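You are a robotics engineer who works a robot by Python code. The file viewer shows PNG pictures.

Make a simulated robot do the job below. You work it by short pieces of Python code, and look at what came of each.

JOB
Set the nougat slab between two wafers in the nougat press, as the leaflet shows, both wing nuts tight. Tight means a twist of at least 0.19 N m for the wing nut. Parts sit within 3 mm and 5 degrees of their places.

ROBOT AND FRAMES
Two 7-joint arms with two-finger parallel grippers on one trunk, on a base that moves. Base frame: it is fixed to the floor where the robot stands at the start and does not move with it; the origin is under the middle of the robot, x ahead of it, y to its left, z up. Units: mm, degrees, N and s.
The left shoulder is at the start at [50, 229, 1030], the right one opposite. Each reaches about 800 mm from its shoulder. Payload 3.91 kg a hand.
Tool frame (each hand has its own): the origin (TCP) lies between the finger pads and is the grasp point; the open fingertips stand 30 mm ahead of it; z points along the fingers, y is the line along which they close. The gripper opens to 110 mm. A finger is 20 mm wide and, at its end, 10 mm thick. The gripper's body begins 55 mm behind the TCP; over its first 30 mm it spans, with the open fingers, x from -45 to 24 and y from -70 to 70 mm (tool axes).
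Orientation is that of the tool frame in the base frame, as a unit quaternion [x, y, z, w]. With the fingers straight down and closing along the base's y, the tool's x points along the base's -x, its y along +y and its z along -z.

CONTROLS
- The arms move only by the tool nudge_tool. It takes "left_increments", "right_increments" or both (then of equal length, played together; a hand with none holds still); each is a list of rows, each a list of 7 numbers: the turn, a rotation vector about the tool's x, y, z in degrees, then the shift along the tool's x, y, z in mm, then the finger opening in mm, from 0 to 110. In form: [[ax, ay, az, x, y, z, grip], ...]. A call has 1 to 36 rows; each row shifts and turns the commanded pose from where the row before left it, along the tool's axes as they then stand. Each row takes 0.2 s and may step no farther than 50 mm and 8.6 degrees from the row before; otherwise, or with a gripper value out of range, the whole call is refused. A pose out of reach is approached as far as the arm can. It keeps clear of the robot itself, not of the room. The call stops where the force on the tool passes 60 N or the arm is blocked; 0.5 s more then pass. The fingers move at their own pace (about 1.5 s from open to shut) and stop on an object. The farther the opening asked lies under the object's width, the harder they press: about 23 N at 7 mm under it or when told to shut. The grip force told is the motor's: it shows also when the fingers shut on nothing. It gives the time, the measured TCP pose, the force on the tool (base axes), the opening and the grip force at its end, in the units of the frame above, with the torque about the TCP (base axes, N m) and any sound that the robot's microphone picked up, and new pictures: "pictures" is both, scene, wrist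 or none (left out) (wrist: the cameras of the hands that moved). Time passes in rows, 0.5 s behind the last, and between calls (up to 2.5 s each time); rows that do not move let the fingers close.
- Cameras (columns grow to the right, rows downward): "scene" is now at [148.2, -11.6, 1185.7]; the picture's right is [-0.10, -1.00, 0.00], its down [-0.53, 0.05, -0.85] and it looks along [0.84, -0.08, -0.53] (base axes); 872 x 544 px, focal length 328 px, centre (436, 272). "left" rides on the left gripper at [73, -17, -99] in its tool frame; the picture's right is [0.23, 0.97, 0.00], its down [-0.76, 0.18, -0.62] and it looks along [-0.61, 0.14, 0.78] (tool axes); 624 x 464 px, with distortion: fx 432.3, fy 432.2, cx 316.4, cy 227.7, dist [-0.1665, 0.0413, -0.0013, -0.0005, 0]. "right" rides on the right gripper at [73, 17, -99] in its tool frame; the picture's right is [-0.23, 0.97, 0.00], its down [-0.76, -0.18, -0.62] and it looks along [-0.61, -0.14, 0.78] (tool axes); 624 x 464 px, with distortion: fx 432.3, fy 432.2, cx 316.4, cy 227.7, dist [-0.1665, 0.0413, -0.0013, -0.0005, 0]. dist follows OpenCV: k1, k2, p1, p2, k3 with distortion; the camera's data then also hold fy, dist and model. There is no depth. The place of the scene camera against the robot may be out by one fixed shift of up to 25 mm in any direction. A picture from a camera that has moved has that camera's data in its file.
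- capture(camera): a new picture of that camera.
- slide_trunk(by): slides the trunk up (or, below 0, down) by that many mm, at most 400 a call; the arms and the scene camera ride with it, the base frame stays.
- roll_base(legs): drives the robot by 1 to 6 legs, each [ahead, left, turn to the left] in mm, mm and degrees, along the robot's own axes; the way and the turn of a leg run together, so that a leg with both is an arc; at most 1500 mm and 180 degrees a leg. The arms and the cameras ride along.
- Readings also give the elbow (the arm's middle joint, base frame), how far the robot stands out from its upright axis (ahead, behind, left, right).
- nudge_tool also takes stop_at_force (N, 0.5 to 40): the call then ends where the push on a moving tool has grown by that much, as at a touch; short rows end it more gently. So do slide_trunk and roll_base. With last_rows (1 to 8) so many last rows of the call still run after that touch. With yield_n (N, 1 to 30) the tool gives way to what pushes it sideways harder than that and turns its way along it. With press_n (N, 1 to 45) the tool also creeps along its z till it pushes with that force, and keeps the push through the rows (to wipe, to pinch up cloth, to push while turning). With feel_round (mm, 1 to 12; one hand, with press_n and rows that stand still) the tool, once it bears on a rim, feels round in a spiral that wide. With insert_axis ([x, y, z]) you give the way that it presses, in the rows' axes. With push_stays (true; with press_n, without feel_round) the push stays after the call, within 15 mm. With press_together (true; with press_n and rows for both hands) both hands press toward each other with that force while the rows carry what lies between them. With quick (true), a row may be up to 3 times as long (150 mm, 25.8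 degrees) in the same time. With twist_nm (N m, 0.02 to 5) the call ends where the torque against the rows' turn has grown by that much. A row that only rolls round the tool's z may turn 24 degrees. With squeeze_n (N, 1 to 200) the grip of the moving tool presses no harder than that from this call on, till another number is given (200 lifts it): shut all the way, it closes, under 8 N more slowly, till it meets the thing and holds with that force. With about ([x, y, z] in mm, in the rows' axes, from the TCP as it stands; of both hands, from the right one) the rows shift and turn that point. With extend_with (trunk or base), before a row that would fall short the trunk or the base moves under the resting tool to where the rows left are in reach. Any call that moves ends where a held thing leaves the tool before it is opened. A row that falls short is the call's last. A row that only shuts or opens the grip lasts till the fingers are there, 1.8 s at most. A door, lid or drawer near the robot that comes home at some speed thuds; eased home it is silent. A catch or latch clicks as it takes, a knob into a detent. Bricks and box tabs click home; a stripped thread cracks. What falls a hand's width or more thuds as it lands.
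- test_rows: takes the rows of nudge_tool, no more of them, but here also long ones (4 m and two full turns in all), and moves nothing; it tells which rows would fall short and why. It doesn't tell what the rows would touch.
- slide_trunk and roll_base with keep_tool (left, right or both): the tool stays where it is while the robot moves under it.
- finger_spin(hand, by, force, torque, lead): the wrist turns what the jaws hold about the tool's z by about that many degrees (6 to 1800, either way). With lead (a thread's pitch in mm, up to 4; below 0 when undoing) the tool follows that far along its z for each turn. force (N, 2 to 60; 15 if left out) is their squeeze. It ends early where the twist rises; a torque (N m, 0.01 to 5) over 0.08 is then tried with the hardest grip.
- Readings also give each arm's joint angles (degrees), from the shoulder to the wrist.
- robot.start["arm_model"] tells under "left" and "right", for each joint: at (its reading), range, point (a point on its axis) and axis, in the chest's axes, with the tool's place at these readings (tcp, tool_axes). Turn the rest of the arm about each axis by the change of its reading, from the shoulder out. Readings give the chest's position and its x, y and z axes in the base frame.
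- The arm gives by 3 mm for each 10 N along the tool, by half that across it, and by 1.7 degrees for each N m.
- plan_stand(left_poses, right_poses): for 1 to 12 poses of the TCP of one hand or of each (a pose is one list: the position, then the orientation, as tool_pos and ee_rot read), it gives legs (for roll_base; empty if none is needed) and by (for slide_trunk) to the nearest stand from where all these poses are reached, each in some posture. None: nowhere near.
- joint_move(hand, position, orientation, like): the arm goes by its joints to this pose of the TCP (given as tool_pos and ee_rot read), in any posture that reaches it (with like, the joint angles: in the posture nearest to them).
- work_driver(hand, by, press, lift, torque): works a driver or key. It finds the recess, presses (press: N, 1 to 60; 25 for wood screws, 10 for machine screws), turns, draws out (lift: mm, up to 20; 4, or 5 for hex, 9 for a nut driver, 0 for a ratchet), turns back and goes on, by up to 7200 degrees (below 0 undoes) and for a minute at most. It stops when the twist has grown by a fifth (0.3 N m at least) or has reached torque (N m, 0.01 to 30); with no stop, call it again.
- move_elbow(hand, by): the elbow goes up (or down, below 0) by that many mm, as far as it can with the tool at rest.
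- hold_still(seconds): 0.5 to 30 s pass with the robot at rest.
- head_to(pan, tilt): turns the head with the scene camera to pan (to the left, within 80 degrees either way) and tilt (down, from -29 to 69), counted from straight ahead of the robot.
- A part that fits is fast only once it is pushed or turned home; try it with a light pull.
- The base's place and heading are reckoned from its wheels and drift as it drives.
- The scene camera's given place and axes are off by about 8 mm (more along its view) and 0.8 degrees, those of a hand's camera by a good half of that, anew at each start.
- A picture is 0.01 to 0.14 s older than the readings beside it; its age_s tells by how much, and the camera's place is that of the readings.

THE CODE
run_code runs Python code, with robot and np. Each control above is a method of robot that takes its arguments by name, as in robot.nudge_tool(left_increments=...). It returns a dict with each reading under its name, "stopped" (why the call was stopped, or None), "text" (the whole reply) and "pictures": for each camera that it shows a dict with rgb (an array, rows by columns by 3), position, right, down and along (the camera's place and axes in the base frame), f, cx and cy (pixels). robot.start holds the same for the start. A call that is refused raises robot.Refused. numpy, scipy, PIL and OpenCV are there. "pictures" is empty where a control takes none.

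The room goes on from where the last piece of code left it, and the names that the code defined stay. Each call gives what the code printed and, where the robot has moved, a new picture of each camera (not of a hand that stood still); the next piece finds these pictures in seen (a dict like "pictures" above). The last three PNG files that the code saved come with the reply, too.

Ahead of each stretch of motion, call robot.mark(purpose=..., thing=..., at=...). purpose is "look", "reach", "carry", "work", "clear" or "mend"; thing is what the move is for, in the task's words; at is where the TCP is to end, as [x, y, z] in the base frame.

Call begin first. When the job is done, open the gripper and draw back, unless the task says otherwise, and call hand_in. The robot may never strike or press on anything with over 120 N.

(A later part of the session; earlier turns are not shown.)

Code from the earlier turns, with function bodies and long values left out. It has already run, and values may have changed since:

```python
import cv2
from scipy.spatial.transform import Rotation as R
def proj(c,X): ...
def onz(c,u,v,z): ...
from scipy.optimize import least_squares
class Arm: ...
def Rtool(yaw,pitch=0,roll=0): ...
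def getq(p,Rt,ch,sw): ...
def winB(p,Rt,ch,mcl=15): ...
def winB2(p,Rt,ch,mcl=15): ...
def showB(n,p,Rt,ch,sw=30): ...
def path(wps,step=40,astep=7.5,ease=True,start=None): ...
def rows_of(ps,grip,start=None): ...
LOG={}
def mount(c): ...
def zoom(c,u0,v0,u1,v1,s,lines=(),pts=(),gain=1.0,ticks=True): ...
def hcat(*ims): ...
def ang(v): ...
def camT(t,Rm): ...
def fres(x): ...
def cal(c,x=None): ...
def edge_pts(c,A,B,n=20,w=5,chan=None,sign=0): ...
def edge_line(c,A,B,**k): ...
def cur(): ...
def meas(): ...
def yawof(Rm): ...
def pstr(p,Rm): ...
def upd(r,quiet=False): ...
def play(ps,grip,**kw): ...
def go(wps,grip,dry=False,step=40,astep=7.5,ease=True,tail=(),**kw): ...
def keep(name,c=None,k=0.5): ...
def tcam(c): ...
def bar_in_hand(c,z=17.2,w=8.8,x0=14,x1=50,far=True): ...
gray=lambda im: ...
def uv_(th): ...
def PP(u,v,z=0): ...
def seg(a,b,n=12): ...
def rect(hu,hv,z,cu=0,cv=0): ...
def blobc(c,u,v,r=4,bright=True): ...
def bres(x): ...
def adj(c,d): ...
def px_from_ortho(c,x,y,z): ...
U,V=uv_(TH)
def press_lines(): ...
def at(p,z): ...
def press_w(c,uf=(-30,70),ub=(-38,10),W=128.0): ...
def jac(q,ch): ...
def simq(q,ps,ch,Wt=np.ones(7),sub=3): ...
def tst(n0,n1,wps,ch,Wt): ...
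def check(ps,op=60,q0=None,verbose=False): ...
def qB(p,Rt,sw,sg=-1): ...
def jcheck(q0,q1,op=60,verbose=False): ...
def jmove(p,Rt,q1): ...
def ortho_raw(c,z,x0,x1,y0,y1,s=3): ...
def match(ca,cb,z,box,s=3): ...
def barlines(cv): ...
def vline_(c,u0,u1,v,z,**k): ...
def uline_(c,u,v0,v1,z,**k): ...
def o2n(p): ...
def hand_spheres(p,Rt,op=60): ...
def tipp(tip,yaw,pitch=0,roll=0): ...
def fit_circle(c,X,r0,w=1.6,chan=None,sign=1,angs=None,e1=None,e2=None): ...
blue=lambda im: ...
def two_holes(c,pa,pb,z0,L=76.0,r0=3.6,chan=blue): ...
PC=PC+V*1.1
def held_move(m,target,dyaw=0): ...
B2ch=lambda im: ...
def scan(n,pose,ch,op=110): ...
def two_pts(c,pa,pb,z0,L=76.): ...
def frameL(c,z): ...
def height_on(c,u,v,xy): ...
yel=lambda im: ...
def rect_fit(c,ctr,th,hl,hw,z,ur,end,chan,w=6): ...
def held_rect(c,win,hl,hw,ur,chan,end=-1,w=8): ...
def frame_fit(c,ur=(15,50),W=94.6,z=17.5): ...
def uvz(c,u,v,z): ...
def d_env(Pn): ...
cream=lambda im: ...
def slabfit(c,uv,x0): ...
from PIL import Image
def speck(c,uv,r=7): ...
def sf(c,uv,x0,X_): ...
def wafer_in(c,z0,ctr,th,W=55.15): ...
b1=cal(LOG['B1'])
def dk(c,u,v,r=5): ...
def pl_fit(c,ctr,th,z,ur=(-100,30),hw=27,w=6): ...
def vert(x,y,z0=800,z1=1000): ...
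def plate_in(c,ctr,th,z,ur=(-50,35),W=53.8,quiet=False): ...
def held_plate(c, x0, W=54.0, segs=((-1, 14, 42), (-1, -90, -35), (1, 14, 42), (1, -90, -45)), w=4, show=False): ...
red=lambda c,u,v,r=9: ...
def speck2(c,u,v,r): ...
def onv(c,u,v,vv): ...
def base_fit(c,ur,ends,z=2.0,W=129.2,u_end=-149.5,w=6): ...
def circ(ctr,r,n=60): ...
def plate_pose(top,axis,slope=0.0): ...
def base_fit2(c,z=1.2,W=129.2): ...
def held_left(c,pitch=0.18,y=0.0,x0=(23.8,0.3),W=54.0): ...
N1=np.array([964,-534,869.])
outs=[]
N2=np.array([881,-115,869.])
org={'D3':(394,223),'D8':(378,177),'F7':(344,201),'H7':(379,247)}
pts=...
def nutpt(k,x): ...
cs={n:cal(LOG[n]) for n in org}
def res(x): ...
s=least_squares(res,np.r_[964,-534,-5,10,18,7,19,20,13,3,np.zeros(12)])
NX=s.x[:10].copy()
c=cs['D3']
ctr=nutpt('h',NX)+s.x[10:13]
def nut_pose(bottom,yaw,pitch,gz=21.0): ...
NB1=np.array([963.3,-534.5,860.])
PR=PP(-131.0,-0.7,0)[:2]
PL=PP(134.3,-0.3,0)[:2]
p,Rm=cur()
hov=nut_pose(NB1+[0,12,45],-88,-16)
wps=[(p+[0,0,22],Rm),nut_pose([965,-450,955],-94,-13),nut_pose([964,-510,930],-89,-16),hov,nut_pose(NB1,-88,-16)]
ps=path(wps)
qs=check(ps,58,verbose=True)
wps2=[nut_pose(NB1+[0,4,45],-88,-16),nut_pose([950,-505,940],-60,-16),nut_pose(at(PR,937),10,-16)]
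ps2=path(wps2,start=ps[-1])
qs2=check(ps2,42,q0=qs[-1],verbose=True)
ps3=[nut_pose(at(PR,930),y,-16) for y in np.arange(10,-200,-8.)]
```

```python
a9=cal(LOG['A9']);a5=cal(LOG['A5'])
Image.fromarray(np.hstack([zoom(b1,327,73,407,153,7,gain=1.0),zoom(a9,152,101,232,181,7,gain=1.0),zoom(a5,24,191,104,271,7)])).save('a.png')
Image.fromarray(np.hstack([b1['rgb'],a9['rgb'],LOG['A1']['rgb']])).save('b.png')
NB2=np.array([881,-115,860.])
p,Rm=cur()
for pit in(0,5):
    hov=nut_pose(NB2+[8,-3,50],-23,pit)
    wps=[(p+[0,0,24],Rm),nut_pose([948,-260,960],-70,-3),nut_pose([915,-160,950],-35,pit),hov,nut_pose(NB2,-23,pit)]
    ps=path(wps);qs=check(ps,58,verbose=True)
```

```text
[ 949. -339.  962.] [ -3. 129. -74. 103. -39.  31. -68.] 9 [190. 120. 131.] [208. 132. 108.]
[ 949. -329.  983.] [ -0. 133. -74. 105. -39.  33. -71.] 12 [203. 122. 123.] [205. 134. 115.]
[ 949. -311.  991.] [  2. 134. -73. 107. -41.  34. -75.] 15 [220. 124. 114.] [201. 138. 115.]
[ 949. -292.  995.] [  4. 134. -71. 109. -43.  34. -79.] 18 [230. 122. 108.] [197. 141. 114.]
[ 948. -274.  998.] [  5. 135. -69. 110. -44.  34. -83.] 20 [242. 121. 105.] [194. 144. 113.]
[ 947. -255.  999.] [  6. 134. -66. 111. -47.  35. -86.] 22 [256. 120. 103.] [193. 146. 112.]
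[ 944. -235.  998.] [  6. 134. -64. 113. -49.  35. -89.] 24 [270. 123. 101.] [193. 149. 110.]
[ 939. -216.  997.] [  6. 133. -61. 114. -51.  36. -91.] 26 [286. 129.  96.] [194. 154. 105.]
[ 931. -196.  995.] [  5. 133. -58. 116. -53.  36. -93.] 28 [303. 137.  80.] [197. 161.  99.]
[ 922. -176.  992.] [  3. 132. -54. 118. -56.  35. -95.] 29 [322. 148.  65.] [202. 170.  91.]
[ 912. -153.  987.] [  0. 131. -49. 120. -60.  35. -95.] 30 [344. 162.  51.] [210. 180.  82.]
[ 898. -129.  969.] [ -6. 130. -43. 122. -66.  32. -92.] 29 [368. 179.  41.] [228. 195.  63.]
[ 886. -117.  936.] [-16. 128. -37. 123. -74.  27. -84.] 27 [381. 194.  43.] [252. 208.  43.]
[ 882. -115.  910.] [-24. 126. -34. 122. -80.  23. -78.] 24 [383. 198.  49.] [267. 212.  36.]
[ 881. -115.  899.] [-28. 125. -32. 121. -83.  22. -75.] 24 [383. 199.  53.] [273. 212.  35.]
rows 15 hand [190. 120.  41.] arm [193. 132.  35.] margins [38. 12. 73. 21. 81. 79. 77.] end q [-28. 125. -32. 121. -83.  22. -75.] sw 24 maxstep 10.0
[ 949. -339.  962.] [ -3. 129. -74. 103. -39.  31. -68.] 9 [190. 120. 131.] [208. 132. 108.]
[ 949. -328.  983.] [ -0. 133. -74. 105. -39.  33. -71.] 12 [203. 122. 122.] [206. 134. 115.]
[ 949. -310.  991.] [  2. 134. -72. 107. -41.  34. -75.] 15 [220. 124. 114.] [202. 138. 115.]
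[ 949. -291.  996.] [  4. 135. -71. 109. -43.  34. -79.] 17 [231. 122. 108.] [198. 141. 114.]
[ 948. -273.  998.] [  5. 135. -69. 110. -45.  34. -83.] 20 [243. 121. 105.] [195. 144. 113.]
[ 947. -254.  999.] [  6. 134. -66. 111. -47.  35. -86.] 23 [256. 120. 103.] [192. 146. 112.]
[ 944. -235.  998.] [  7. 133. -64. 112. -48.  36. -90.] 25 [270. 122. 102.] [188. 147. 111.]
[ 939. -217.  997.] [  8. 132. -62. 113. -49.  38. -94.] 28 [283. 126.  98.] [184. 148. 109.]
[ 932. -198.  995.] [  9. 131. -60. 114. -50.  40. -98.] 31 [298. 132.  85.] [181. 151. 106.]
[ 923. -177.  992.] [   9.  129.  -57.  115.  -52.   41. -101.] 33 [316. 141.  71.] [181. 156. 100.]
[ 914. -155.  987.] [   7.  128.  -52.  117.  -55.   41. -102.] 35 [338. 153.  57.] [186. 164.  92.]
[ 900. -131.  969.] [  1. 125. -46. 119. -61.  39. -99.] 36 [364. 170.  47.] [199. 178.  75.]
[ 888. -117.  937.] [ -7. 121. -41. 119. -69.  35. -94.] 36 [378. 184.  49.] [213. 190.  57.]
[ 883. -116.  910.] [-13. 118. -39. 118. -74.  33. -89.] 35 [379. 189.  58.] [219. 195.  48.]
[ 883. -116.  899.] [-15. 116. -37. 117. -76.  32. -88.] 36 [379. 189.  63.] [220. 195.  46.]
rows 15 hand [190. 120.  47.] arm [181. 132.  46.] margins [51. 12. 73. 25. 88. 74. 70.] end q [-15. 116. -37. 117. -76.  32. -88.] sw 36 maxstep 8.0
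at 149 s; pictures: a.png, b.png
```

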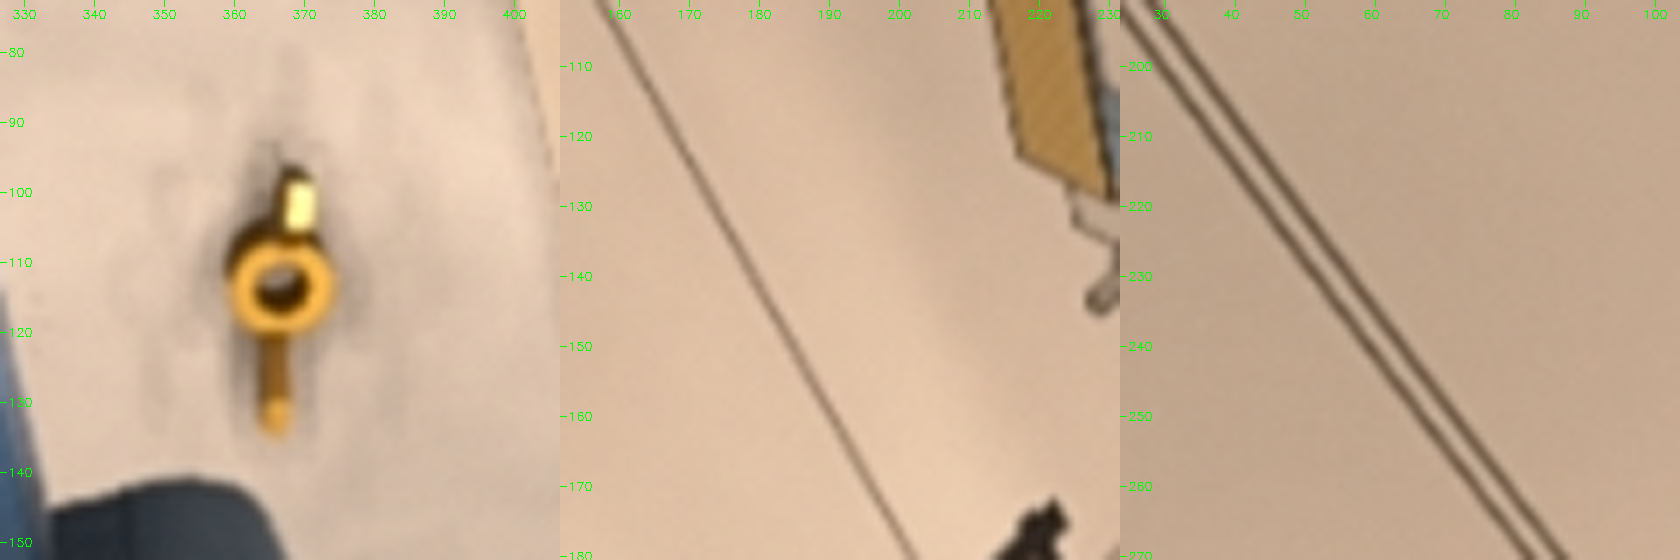

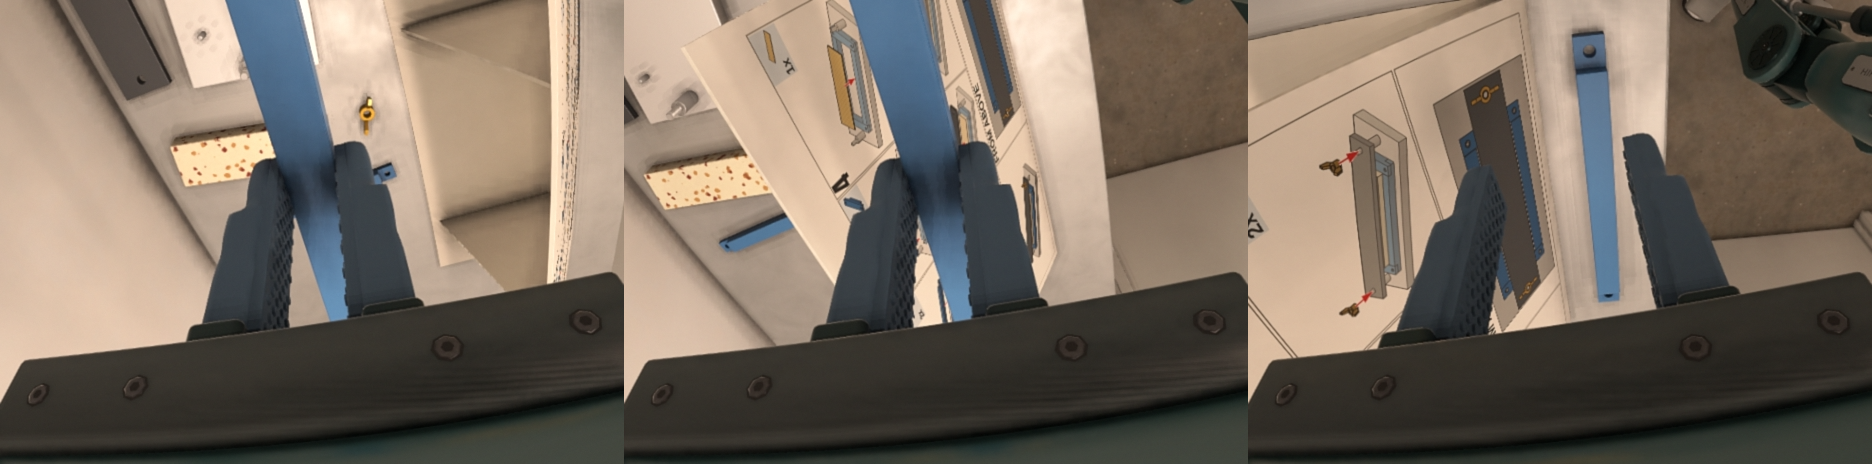

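```python
h=onz(b1,366.8,113.2,868.7);ta=onz(b1,369.3,98.5,877.8);tb=onz(b1,365.8,133,877.8);print(np.round(h,1),np.round((ta+tb)/2,1),ang(tb-ta),np.linalg.norm(tb-ta))
p,Rm=cur()
up=p+[0,0,30]+8*U
robot.mark(purpose='clear',thing='press plate',at=[float(a) for a in up])
ps=[(p,Rm),(p+[0,0,3],Rm),(p+[0,0,11]+1*U,Rm),(p+[0,0,22]+4*U,Rm),(up,Rm)]
r=play(ps,[62,62,62,62,62])
```

```text
[ 881.2 -114.7  868.7] [ 881.2 -115.4  877.8] 68.17922171885706 39.387962943520016
t 150.4 | meas [ 948.8 -333.3  975.5] yaw -99.93 tilt [0.01, -10.18] F [0.6, 0.3, -0.2] T [0.02, 0.03, 0.03] open 61.9 gf 0.1
  q [ -3. 132. -74. 104. -39.  32. -67.] el [791.4, -281.3, 1411.8] sw 9 cl [211. 133. 112. 194.] chz 1223.6
   right joints allow a turn about the tool's z of: [310.0, -120.0]
at 150 s; pictures: scene, right
```

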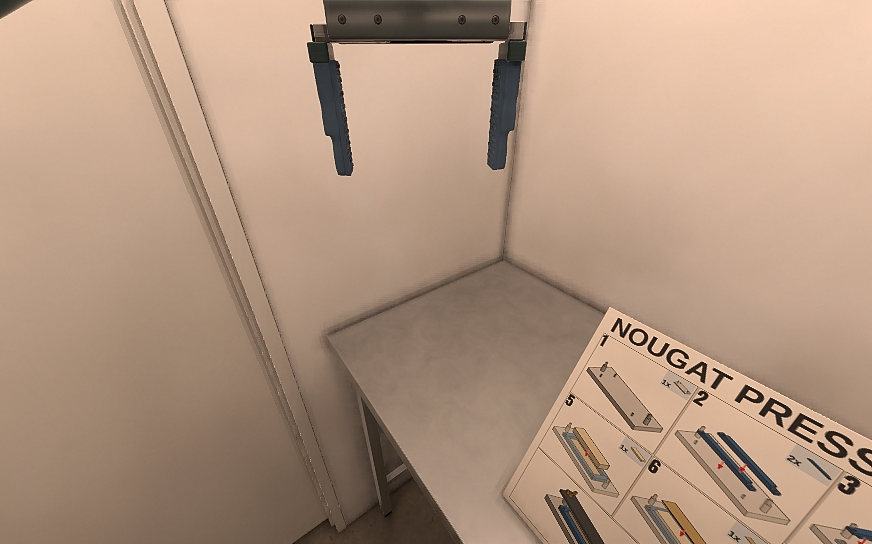

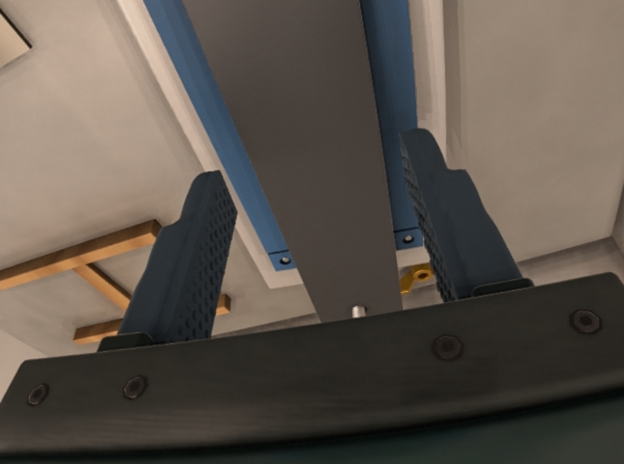

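```python
p9=keep('P9',k=1)
zf,vm=frame_fit(p9,W=94.3)
pc9,th9=plate_in(p9,PP(0,0,0),79.7,920.5,ur=(-20,40),W=54)
print((pc9-PC)@V)
NB2=np.array([881.2,-115,860.])
hov=nut_pose(NB2+[5,-2,42],-22,0)
robot.mark(purpose='reach',thing='wing nut (left)',at=[float(a) for a in nut_pose(NB2,-22,0)[0]])
r=go([nut_pose([950,-255,950],-70,-4),nut_pose([916,-160,942],-35,0),hov],56)
```

```text
P9 settled [ 951.1 -332.6  975.2] yaw -99.97 tilt [-0.01, -10.07] | cmd [ 950.8 -331.5  974.5] yaw -99.98 tilt [0.16, -10.04]
frame top z 898.63 vmid -0.80 ang 79.64 79.67
plate ctr [ 948.4 -345.3  921. ] ang 79.82 79.69 sd 0.11 0.02 in tool [-3.3 -0.5 55.6] dyaw -0.28
0.36720184537672595
rows 13 hand [207. 119.  40.] arm [200. 133.  44.] margins [51. 13. 74. 21. 91. 81. 78.] end q [-15. 128. -38. 123. -73.  28. -86.] sw 28 maxstep 6.0
t 153.5 | meas [ 883.3 -117.   939.1] yaw -22.15 tilt [-0.16, 0.38] F [-0.6, -0.1, 0.0] T [0.02, 0.0, 0.03] open 55.7 gf 0.0
  q [-15. 128. -38. 123. -73.  27. -86.] el [823.0, -245.5, 1398.1] sw 26 cl [250. 209.  42. 184.] chz 1223.2
   right joints allow a turn about the tool's z of: [320.0, -90.0]
at 154 s; pictures: scene, right
```

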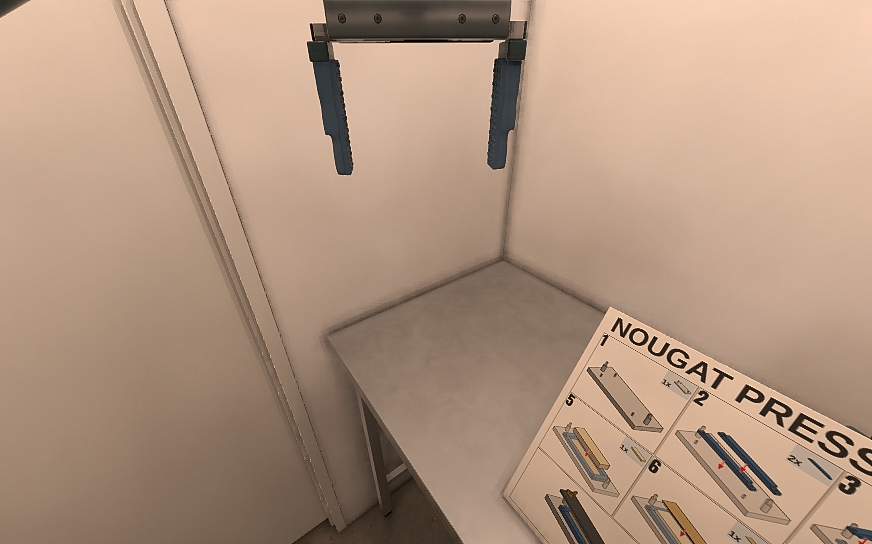

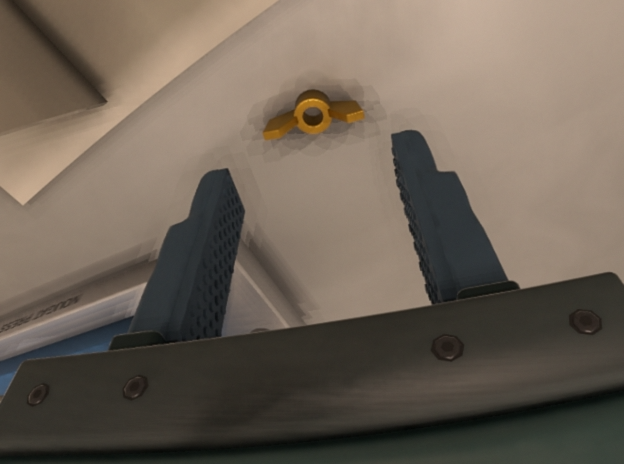

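```python
n1=keep('N1',k=1)
SH=dict(rh=7.0,zh=8.7,rl=18.5,zl=6.0,rt=20.8,zt=17.8,ri=14.1,t=3.75,zb=1.0,zi=7.5)
def nut_parts(sh):
    t=np.linspace(0,2*np.pi,40,endpoint=False);hub=np.array([[sh['rh']*np.cos(a),sh['rh']*np.sin(a),z] for a in t for z in(0,sh['zh'])])
    prof=[(6,sh['zb']),(sh['rl'],sh['zl']),(sh['rt'],sh['zt']),(sh['ri'],sh['zt']),(6,sh['zi'])]
    return [hub]+[np.array([[s*r_,e*sh['t']/2,z] for r_,z in prof for e in(-1,1)]) for s in(-1,1)]
def orange(c):
    im=c['rgb'].astype(np.float32);return (im[...,0]-im[...,2])/(im[...,0]+im[...,2]+10)
from scipy.spatial import ConvexHull
from matplotlib.path import Path as MPath
```

```text
N1 settled [ 885.  -116.8  938.8] yaw -22.17 tilt [-0.04, 0.24] | cmd [ 886.2 -117.   940.8] yaw -22.00 tilt [0.0, 0.0]
Traceback (most recent call last):
  File "code181", line 11, in <module>
    from matplotlib.path import Path as MPath
ModuleNotFoundError: No module named 'matplotlib'
at 154 s; pictures: none, as the robot has not moved
```

```python
def sd_poly(P_,Hh):
    A=Hh;B=np.roll(Hh,-1,0);E=B-A;W=P_[:,None]-A[None];t=np.clip((W*E).sum(2)/(E*E).sum(1),0,1)
    d=np.linalg.norm(W-t[...,None]*E,axis=2).min(1);ins=((E[None,:,0]*W[...,1]-E[None,:,1]*W[...,0])>=0).all(1);return np.where(ins,-d,d)
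def nut_contour(c,uv,rad=75,mask=None,thr=None):
    im=c['rgb'].astype(np.float32);g=im[...,0]-im[...,2]*1.35
    g=g/(im[...,0]*0.5+40)
    u0,v0=max(int(uv[0])-rad,0),max(int(uv[1])-rad//2-5,0);sub=g[v0:int(uv[1])+rad//2+5,u0:int(uv[0])+rad];k=8
    big=cv2.resize(sub,None,fx=k,fy=k,interpolation=cv2.INTER_CUBIC);th=thr or (np.percentile(sub,99.0)*0.85+np.median(sub))/2
    m=(big>th).astype(np.uint8);cs_,_=cv2.findContours(m,cv2.RETR_EXTERNAL,cv2.CHAIN_APPROX_NONE);cc=max(cs_,key=len)[::6,0].astype(float)
    return (cc+0.5)/k-0.5+[u0,v0]
def nut_hulls(c,o,Rn,sh):
    out=[]
    for P_ in nut_parts(sh):
        q=proj(c,P_@Rn.T+o);out.append(q[ConvexHull(q).vertices])
    return out
def nut_fit(c,o,ph,free=('x','y','ph'),cont=None,tilt=0.0,sh=None,keepf=None,show=None):
    sh=dict(sh or SH);val=dict(x=o[0],y=o[1],z=o[2],ph=ph,tilt=tilt,roll=0.0,**sh)
    if cont is None: cont=nut_contour(c,proj(c,np.array(o)+[0,0,10])[0])
    if keepf: cont=cont[keepf(cont)]
    def build(x):
        v=dict(val);v.update(zip(free,x));Rn=R.from_euler('ZXY',[v['ph'],v['tilt'],v['roll']],degrees=True).as_matrix()
        return np.array([v['x'],v['y'],v['z']]),Rn,v
    def res(x):
        o_,Rn,v=build(x);return np.min([sd_poly(cont,h) for h in nut_hulls(c,o_,Rn,v)],0)
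    s=least_squares(res,[val[k] for k in free],loss='soft_l1',f_scale=0.4,diff_step=None,x_scale=1.0);o_,Rn,v=build(s.x)
    print({k:round(float(v[k]),2) for k in free},'med %.2f'%np.median(np.abs(s.fun)),'in tool',np.round(c['tRc'].T@(o_-c['tpc']),2).tolist(),'dyaw %.1f'%((v['ph']-90-yawof(c['tRc'])+90)%180-90))
    if show:
        uv=cont.mean(0).astype(int);u0,v0=max(uv[0]-80,0),max(uv[1]-50,0);k=7;im=zoom(c,u0,v0,uv[0]+80,uv[1]+50,k,gain=1.3)
        for h in nut_hulls(c,o_,Rn,v): cv2.polylines(im,[np.round(((h-[u0,v0]+0.5)*k-0.5)*16).astype(np.int32)],True,(255,0,0),1,cv2.LINE_AA,4)
        for q in cont: cv2.circle(im,tuple(np.round((q-[u0,v0]+0.5)*k-0.5).astype(int)),1,(0,255,255),-1)
        Image.fromarray(im).save(show)
    return o_,Rn,v
o_,Rn,v=nut_fit(n1,NB2,68,free=('x','y','ph'),show='a.png')
o_,Rn,v=nut_fit(n1,o_,v['ph'],free=('x','y','ph','rh','rt','rl','t','zt','ri'),show='b.png')
print(fit_circle(n1,o_+[0,0,8.7],4.1,w=1.2,chan=gray,sign=1))
```

```text
{'x': 881.58, 'y': -114.64, 'ph': 67.97} med 0.31 in tool [3.69, 0.65, 78.81] dyaw 0.1
{'x': 881.57, 'y': -114.64, 'ph': 67.99, 'rh': 8.07, 'rt': 20.91, 'rl': 18.32, 't': 3.85, 'zt': 17.88, 'ri': 14.24} med 0.16 in tool [3.69, 0.65, 78.81] dyaw 0.2
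(array([ 881.5, -114.7,  868.7]), 4.35, 0.03)
at 154 s; pictures: a.png, b.png
```

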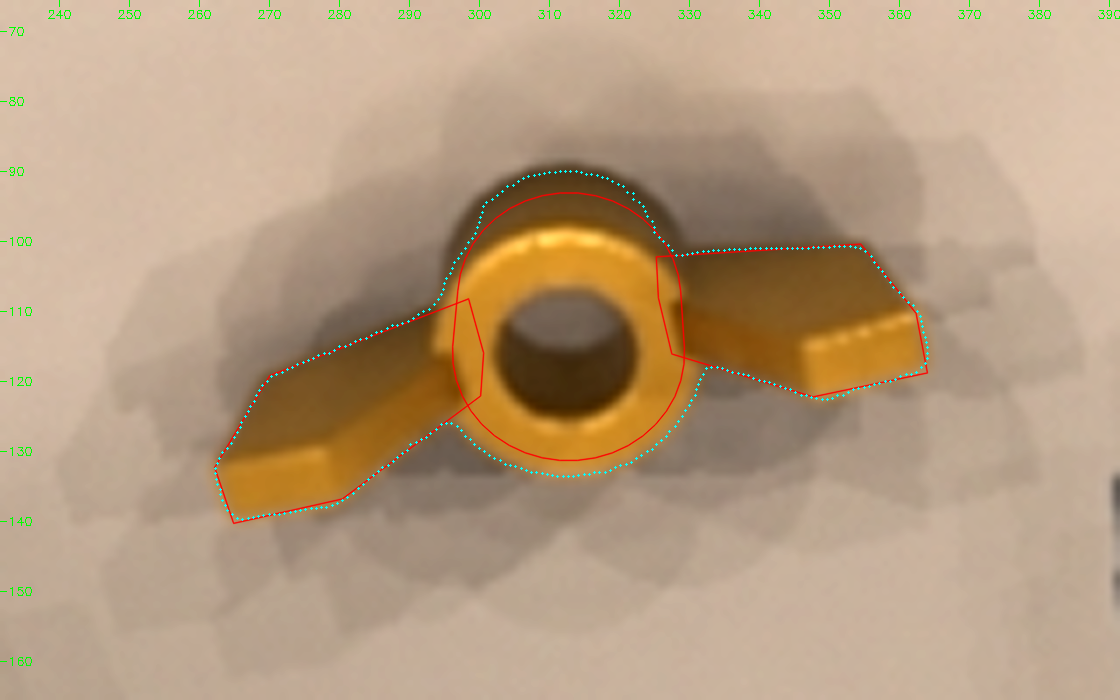

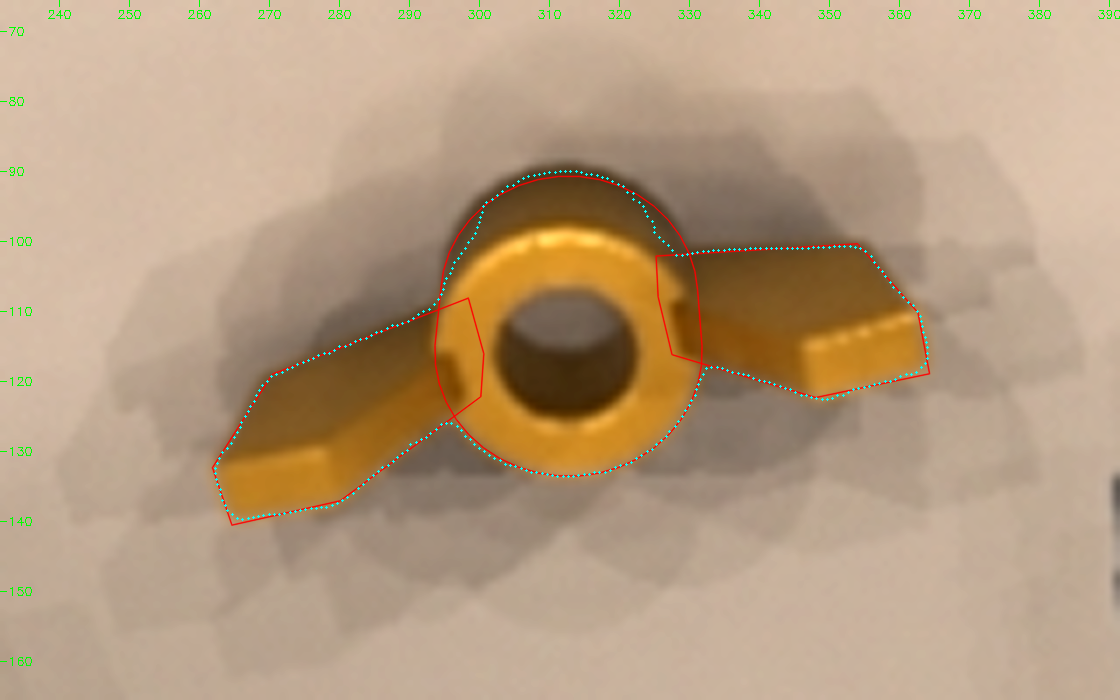

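```python
SH.update(rh=8.1,rt=20.9,rl=18.35,t=3.85,zt=17.85,ri=14.2)
NB2=np.array([881.6,-114.65,860.])
gp=nut_pose(NB2,-22.0,0)
robot.mark(purpose='reach',thing='wing nut (left)',at=[float(a) for a in gp[0]])
r=go([(gp[0]+[0.3,0,16],gp[1]),gp],52,step=14)
```

```text
rows 5 hand [382. 196.  42.] arm [255. 209.  36.] margins [ 38.  19. 110.  21.  81.  89.  87.] end q [-28. 125. -32. 121. -83.  22. -76.] sw 23 maxstep 4.0
t 154.9 | meas [ 882.6 -114.9  900.3] yaw -22.26 tilt [0.09, -0.13] F [0.8, -0.5, -0.3] T [0.03, 0.02, 0.01] open 52.0 gf 0.1
  q [-27. 125. -32. 120. -83.  22. -76.] el [846.7, -226.7, 1366.5] sw 23 cl [271. 211.  37. 155.] chz 1223.2
   right joints allow a turn about the tool's z of: [360.0, -90.0]
at 155 s; pictures: scene, right
```

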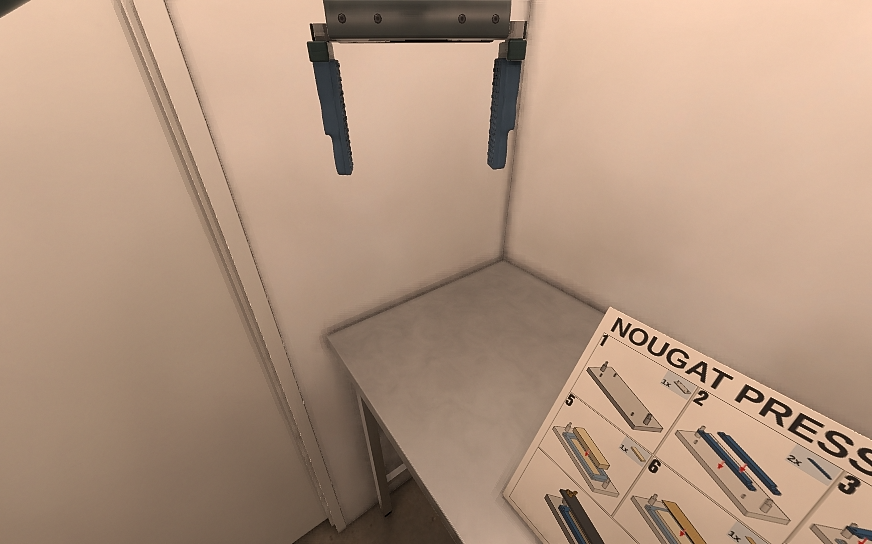

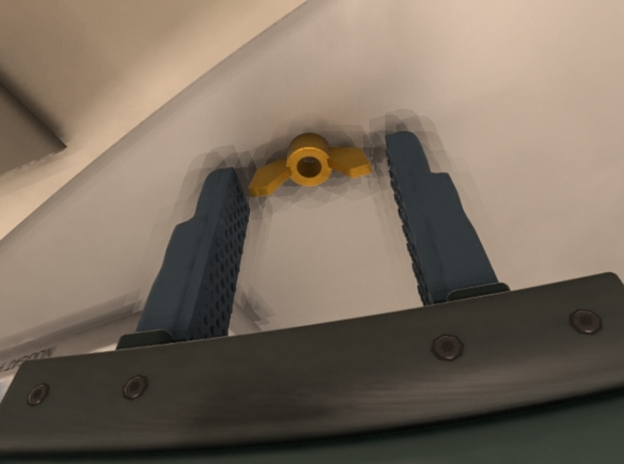

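```python
n2=keep('N2',k=1)
o2,Rn,v=nut_fit(n2,NB2,68,free=('x','y','ph'))
o3,Rn,v=nut_fit(n2,o2,68,free=('x','y','z','ph'),show='a.png')
o4,Rn,v=nut_fit(n2,o2,68,free=('x','y','z','ph','tilt'))
print(fit_circle(n2,o2+[0,0,8.7],4.3,w=1.2,chan=gray,sign=1))
```

```text
N2 settled [ 884.4 -113.5  899.2] yaw -22.25 tilt [0.05, -0.14] | cmd [ 881.6 -114.6  898.8] yaw -22.00 tilt [0.0, 0.0]
{'x': 881.71, 'y': -113.17, 'ph': 67.88} med 0.37 in tool [2.71, -0.7, 39.19] dyaw 0.1
{'x': 881.88, 'y': -113.28, 'z': 859.64, 'ph': 67.84} med 0.39 in tool [2.51, -0.74, 39.54] dyaw 0.1
{'x': 881.75, 'y': -113.23, 'z': 859.57, 'ph': 67.81, 'tilt': 1.24} med 0.30 in tool [2.66, -0.74, 39.61] dyaw 0.1
(array([ 881.8, -113.3,  868.7]), 4.31, 0.02)
at 155 s; pictures: a.png
```

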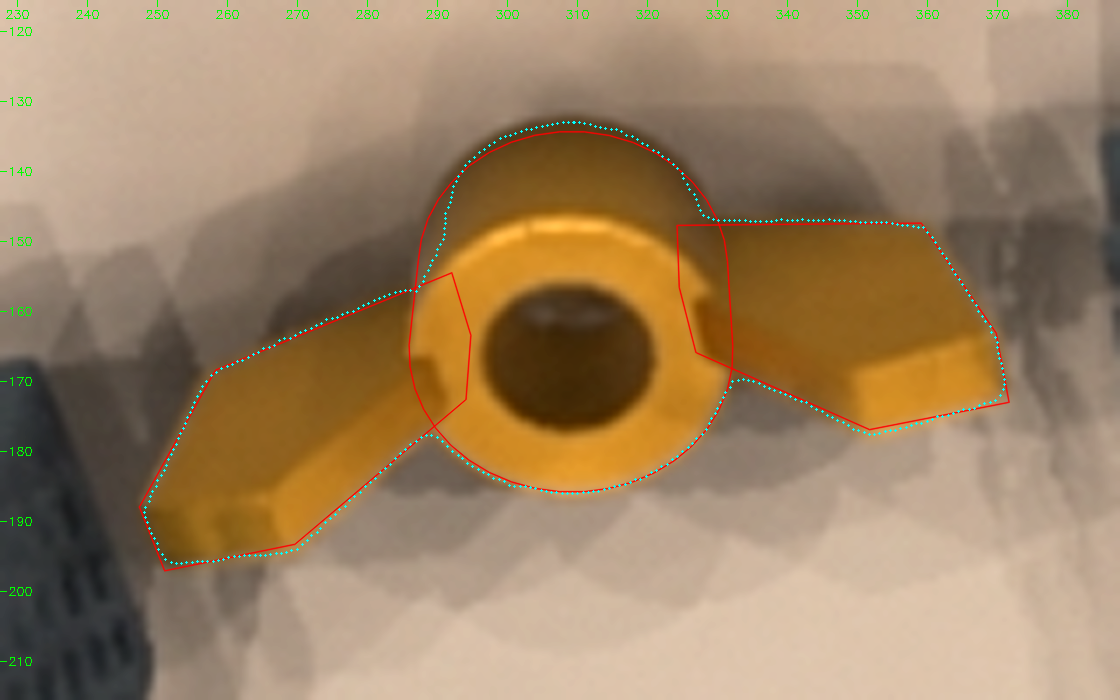

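```python
p,Rm=cur()
p2=p+Rm@[2.2,-0.6,0.4]
robot.mark(purpose='reach',thing='wing nut (left)',at=[float(a) for a in p2])
r=play([(p2,Rm),(p2,Rm),(p2,Rm)],[48,48,0],squeeze_n=16)
c=robot.capture(camera='right')['pictures']['right']
n3=keep('N3',c,k=1)
def notfinger(c):
    a=proj(c,c['tpc']+c['tRc']@[0,-19.0,21])[0];b=proj(c,c['tpc']+c['tRc']@[0,19.0,21])[0]
    return lambda q:(q[:,0]>a[0]-4)&(q[:,0]<b[0]+4)
o3,Rn,v=nut_fit(n3,o2,68,free=('x','y','ph'))
o3,Rn,v=nut_fit(n3,o3,68,free=('x','y','z','ph','tilt'),show='a.png')
```

```text
t 156.2 | meas [ 879.7 -113.7  898.6] yaw -22.37 tilt [0.09, -0.13] F [-0.7, 0.5, 1.5] T [0.03, 0.0, -0.03] open 40.9 gf 13.8
  q [-28. 126. -32. 121. -84.  22. -75.] el [845.4, -221.7, 1368.4] sw 23 cl [274. 213.  35. 155.] chz 1223.2
   right joints allow a turn about the tool's z of: [360.0, -90.0]
N3 settled [ 882.6 -114.1  898.1] yaw -22.32 tilt [0.14, -0.25] | cmd [ 882.1 -113.2  898.8] yaw -22.25 tilt [0.05, -0.14]
{'x': 882.24, 'y': -113.9, 'ph': 67.8} med 0.38 in tool [0.53, 0.13, 38.05] dyaw 0.1
{'x': 883.09, 'y': -114.46, 'z': 858.0, 'ph': 67.56, 'tilt': 0.97} med 0.42 in tool [-0.46, -0.06, 40.05] dyaw -0.1
at 156 s; pictures: scene, right, a.png
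```

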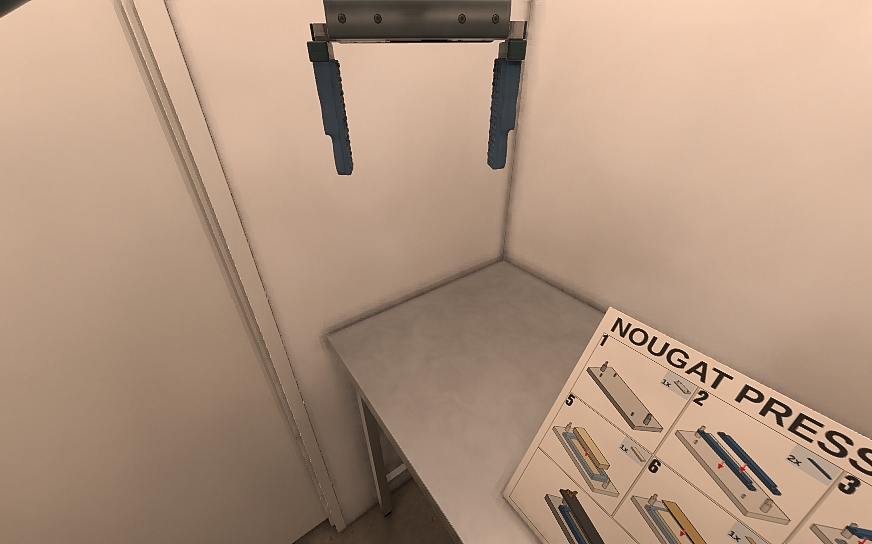

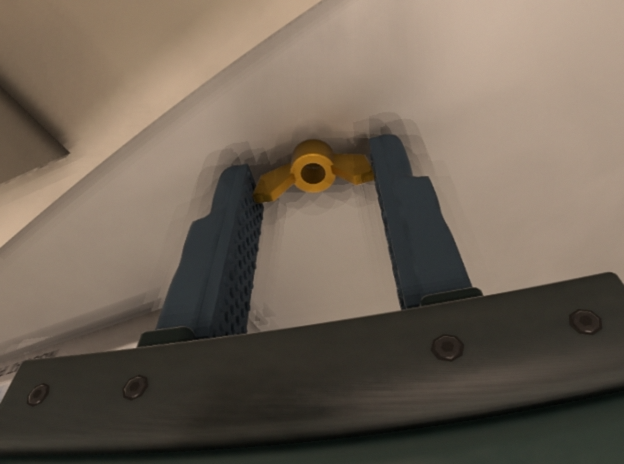

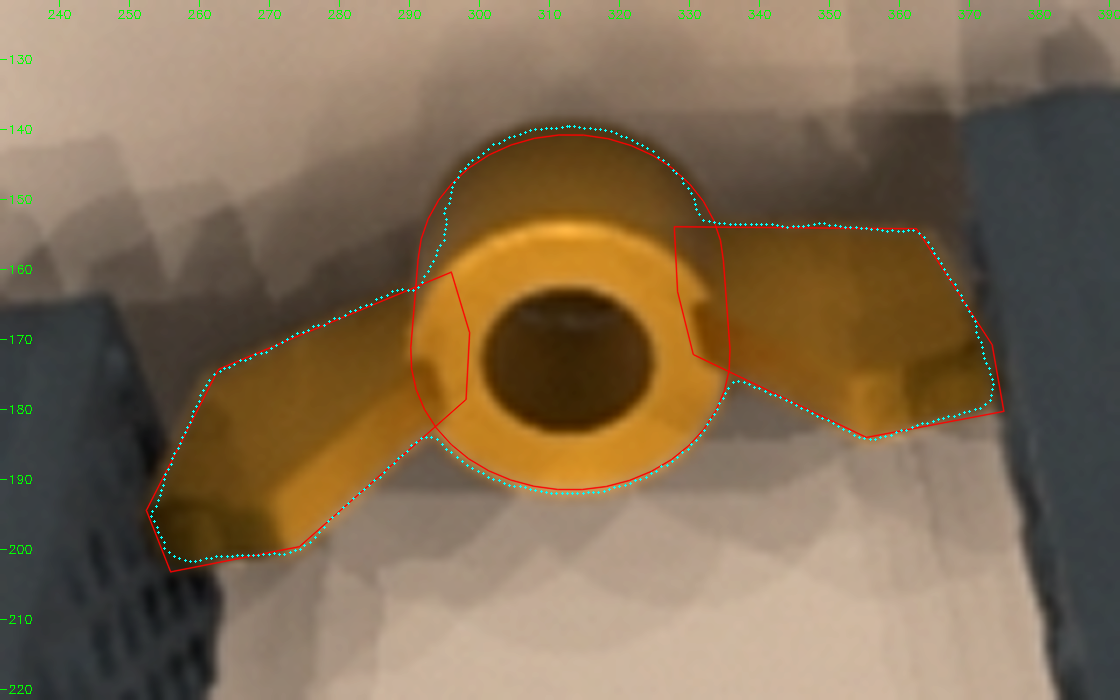

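```python
NIN2=np.array([0.2,0.05,38.7])
def npose(bottom,yaw,pitch=0,nin=None):
    Rt=Rtool(yaw,pitch);return np.array(bottom,float)-Rt@(NIN2 if nin is None else nin),Rt
p,Rm=cur()
wps=[(p+[3,-2,40],Rm),npose([920,-155,940],-15),npose(at(PL,939),-10)]
ps=path(wps,step=35);qs=check(ps,42,verbose=True)
q=qs[-1]
for rep in range(3):
    ps=[npose(at(PL,928),y) for y in np.linspace(-10,-370,16)[1:]];qa=check(ps,42,q0=q,verbose=rep==0)
    ps=[npose(at(PL,928),y) for y in np.linspace(-370,-10,16)[1:]];q=check(ps,50,q0=qa[-1])[-1]
```

```text
[ 883. -114.  911.] [-24. 126. -34. 121. -80.  23. -78.] 24 [384. 197.  49.] [268. 211.  37.]
[ 885. -116.  937.] [-17. 128. -37. 123. -74.  26. -85.] 26 [383. 195.  42.] [256. 209.  42.]
[ 896. -128.  961.] [ -8. 129. -42. 122. -68.  31. -95.] 29 [372. 185.  38.] [232. 197.  58.]
[ 913. -147.  977.] [  -0.  129.  -48.  120.  -64.   35. -108.] 32 [355. 170.  44.] [208. 180.  77.]
[ 932. -169.  979.] [   4.  127.  -53.  115.  -61.   38. -117.] 33 [334. 152.  59.] [192. 160.  93.]
[ 952. -191.  978.] [   8.  126.  -57.  111.  -59.   40. -126.] 34 [314. 133.  76.] [180. 139. 105.]
[ 966. -206.  978.] [  10.  125.  -59.  107.  -58.   42. -131.] 35 [299. 120.  89.] [173. 125. 112.]
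[ 972. -213.  978.] [  11.  124.  -60.  105.  -57.   43. -134.] 35 [293. 114.  95.] [170. 119. 114.]
rows 8 hand [293. 114.  38.] arm [170. 119.  37.] margins [42. 18. 87. 21. 84. 72. 38.] end q [  11.  124.  -60.  105.  -57.   43. -134.] sw 35 maxstep 12.0
[ 972. -213.  967.] [   5.  124.  -59.  105.  -53.   39. -112.] 30 [286. 100. 116.] [185. 119. 112.]
[ 972. -213.  967.] [ -0. 126. -57. 105. -48.  36. -92.] 26 [290.  95. 139.] [202. 119. 115.]
[ 971. -213.  967.] [ -6. 128. -56. 105. -40.  33. -73.] 21 [304. 101. 138.] [220. 119. 117.]
[ 971. -213.  967.] [-11. 131. -55. 105. -32.  30. -55.] 16 [301. 104. 133.] [239. 119. 118.]
[ 971. -213.  967.] [-16. 133. -55. 105. -22.  29. -39.] 11 [289.  81. 130.] [259. 119. 119.]
[ 971. -213.  967.] [-20. 135. -55. 105. -12.  27. -23.] 6 [287.  66. 135.] [278. 119. 120.]
[ 971. -213.  967.] [-25. 137. -55. 105.  -2.  27.  -7.] 1 [295.  64. 139.] [298. 119. 120.]
[ 971. -213.  967.] [-29. 139. -55. 105.   9.  27.   8.] -4 [291.  76. 139.] [310. 119. 121.]
[ 971. -213.  967.] [-33. 142. -55. 105.  19.  28.  24.] -9 [267. 100. 131.] [310. 119. 121.]
[ 971. -213.  967.] [-37. 144. -56. 105.  29.  30.  40.] -14 [255. 104. 131.] [310. 119. 120.]
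[ 972. -213.  967.] [-42. 146. -57. 105.  39.  32.  57.] -20 [257. 105. 139.] [310. 119. 120.]
[ 972. -213.  967.] [-46. 149. -58. 105.  47.  36.  75.] -26 [272.  96. 122.] [310. 119. 119.]
[ 972. -213.  967.] [-51. 151. -60. 105.  54.  39.  94.] -31 [298.  97. 103.] [310. 119. 117.]
[ 972. -213.  967.] [-55. 153. -61. 105.  60.  43. 114.] -37 [295. 109.  95.] [310. 119. 114.]
[ 972. -213.  967.] [-59. 155. -63. 105.  65.  46. 135.] -42 [293. 114. 100.] [310. 119. 111.]
rows 15 hand [255.  64.  95.] arm [185. 119. 111.] margins [ 7. -8. 84. 39. 99. 69. 37.] end q [-59. 155. -63. 105.  65.  46. 135.] sw -42 maxstep 21.0
rows 15 hand [255.  64.  95.] arm [172. 119. 109.] margins [ 11.  -6.  86.  39. 103.  72.  39.] end q [  10.  123.  -60.  105.  -58.   41. -133.] sw 35 maxstep 21.0
rows 15 hand [255.  64.  95.] arm [186. 119. 111.] margins [ 7. -8. 84. 39. 99. 68. 37.] end q [-59. 155. -63. 105.  65.  47. 135.] sw -42 maxstep 21.0
rows 15 hand [255.  64.  95.] arm [172. 119. 109.] margins [ 11.  -6.  86.  39. 103.  72.  39.] end q [  10.  123.  -60.  105.  -58.   41. -133.] sw 34 maxstep 21.0
rows 15 hand [255.  64.  95.] arm [186. 119. 111.] margins [ 7. -8. 84. 39. 99. 68. 37.] end q [-59. 155. -63. 105.  65.  47. 135.] sw -42 maxstep 21.0
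rows 15 hand [255.  64.  95.] arm [172. 119. 109.] margins [ 11.  -6.  86.  39. 103.  72.  39.] end q [  10.  123.  -60.  105.  -58.   41. -133.] sw 34 maxstep 21.0
at 156 s; pictures: none, as the robot has not moved
```

```python
p,Rm=cur()
wps=[(p+[3,-2,40],Rm),npose([920,-155,940],-10),npose(at(PL,939),10)]
robot.mark(purpose='carry',thing='wing nut (left)',at=[float(a) for a in npose(at(PL,930),10)[0]])
r=go(wps,0,step=32)
```

```text
rows 9 hand [295. 111.  38.] arm [161. 119.  37.] margins [42. 18. 86. 21. 84. 70. 20.] end q [  14.  123.  -61.  105.  -60.   45. -152.] sw 38 maxstep 13.0
t 158.4 | meas [ 970.8 -214.4  977.1] yaw 10.21 tilt [-0.11, -0.01] F [-0.5, -0.2, -0.7] T [0.01, 0.0, -0.02] open 40.9 gf 14.5
  q [  16.  123.  -62.  106.  -61.   45. -152.] el [789.0, -336.8, 1371.2] sw 38 cl [157. 120. 111. 188.] chz 1223.2
   right joints allow a turn about the tool's z of: [360.0, -20.0]
at 158 s; pictures: scene, right
```

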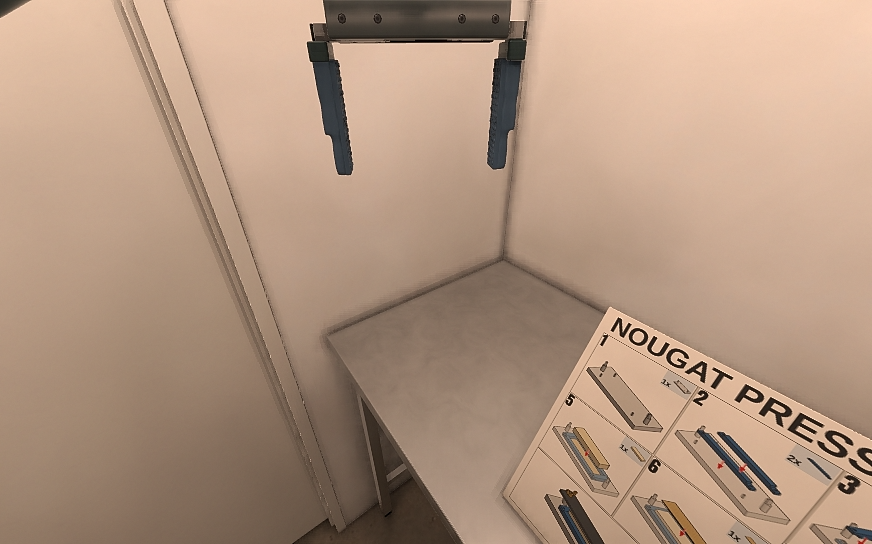

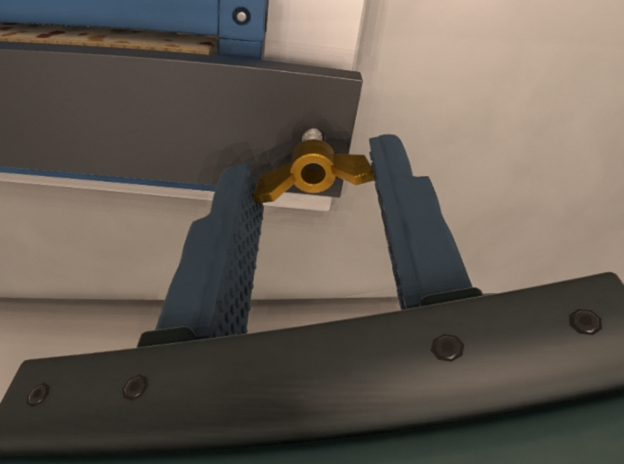

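```python
n4=keep('N4',k=1)
nb=n4['tpc']+n4['tRc']@NIN2
print('nut uvz',np.round([(nb-PC)@U,(nb-PC)@V,nb[2]],2))
o3,Rn,v=nut_fit(n4,nb,100,free=('x','y','ph'))
def plate_end(c,z=41.0,u0=90,u1=112,ue=149.5,W=54.0):
    for _ in range(3):
        f=vline_(c,u0,ue-3,-27,z,w=4,chan=gray);b=vline_(c,u0-30,u0+10,27,z,w=3,chan=gray)
        e=uline_(c,ue,-24,-5,z,w=5,chan=gray)
        print(round(z,2),f,b,e);break
for z in(40,41,42): plate_end(n4,z)
Image.fromarray(zoom(n4,180,0,400,230,6,gain=1.4)).save('a.png')
Image.fromarray(zoom(n4,285,110,345,170,16,gain=1.4,lines=[circ(at(PL,921),4.6),circ(at(PL,921),4),circ(at(PL,930.3),4),circ(at(PL,931.2),3.15)])).save('b.png')
```

```text
N4 settled [ 971.4 -213.6  978.8] yaw 10.22 tilt [-0.24, -0.04] | cmd [ 971.7 -213.1  977.7] yaw 10.00 tilt [0.0, 0.0]
nut uvz [133.9  -0.5 940.1]
{'x': 971.51, 'y': -213.39, 'ph': 99.86} med 0.55 in tool [-0.1, 0.03, 38.7] dyaw -0.4
40 [-26.22, -26.28, 79.86, 0.03] [27.89, 27.56, 80.27, 0.33] [149.59, 149.5, -10.47, 0.03]
41 [-26.57, -26.62, 79.85, 0.02] [27.9, 27.87, 79.84, 0.12] [149.44, 149.33, -10.52, 0.03]
42 [-26.91, -26.94, 79.83, 0.02] [27.25, 27.24, 79.82, 0.07] [149.29, 149.17, -10.54, 0.03]
at 158 s; pictures: a.png, b.png
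```

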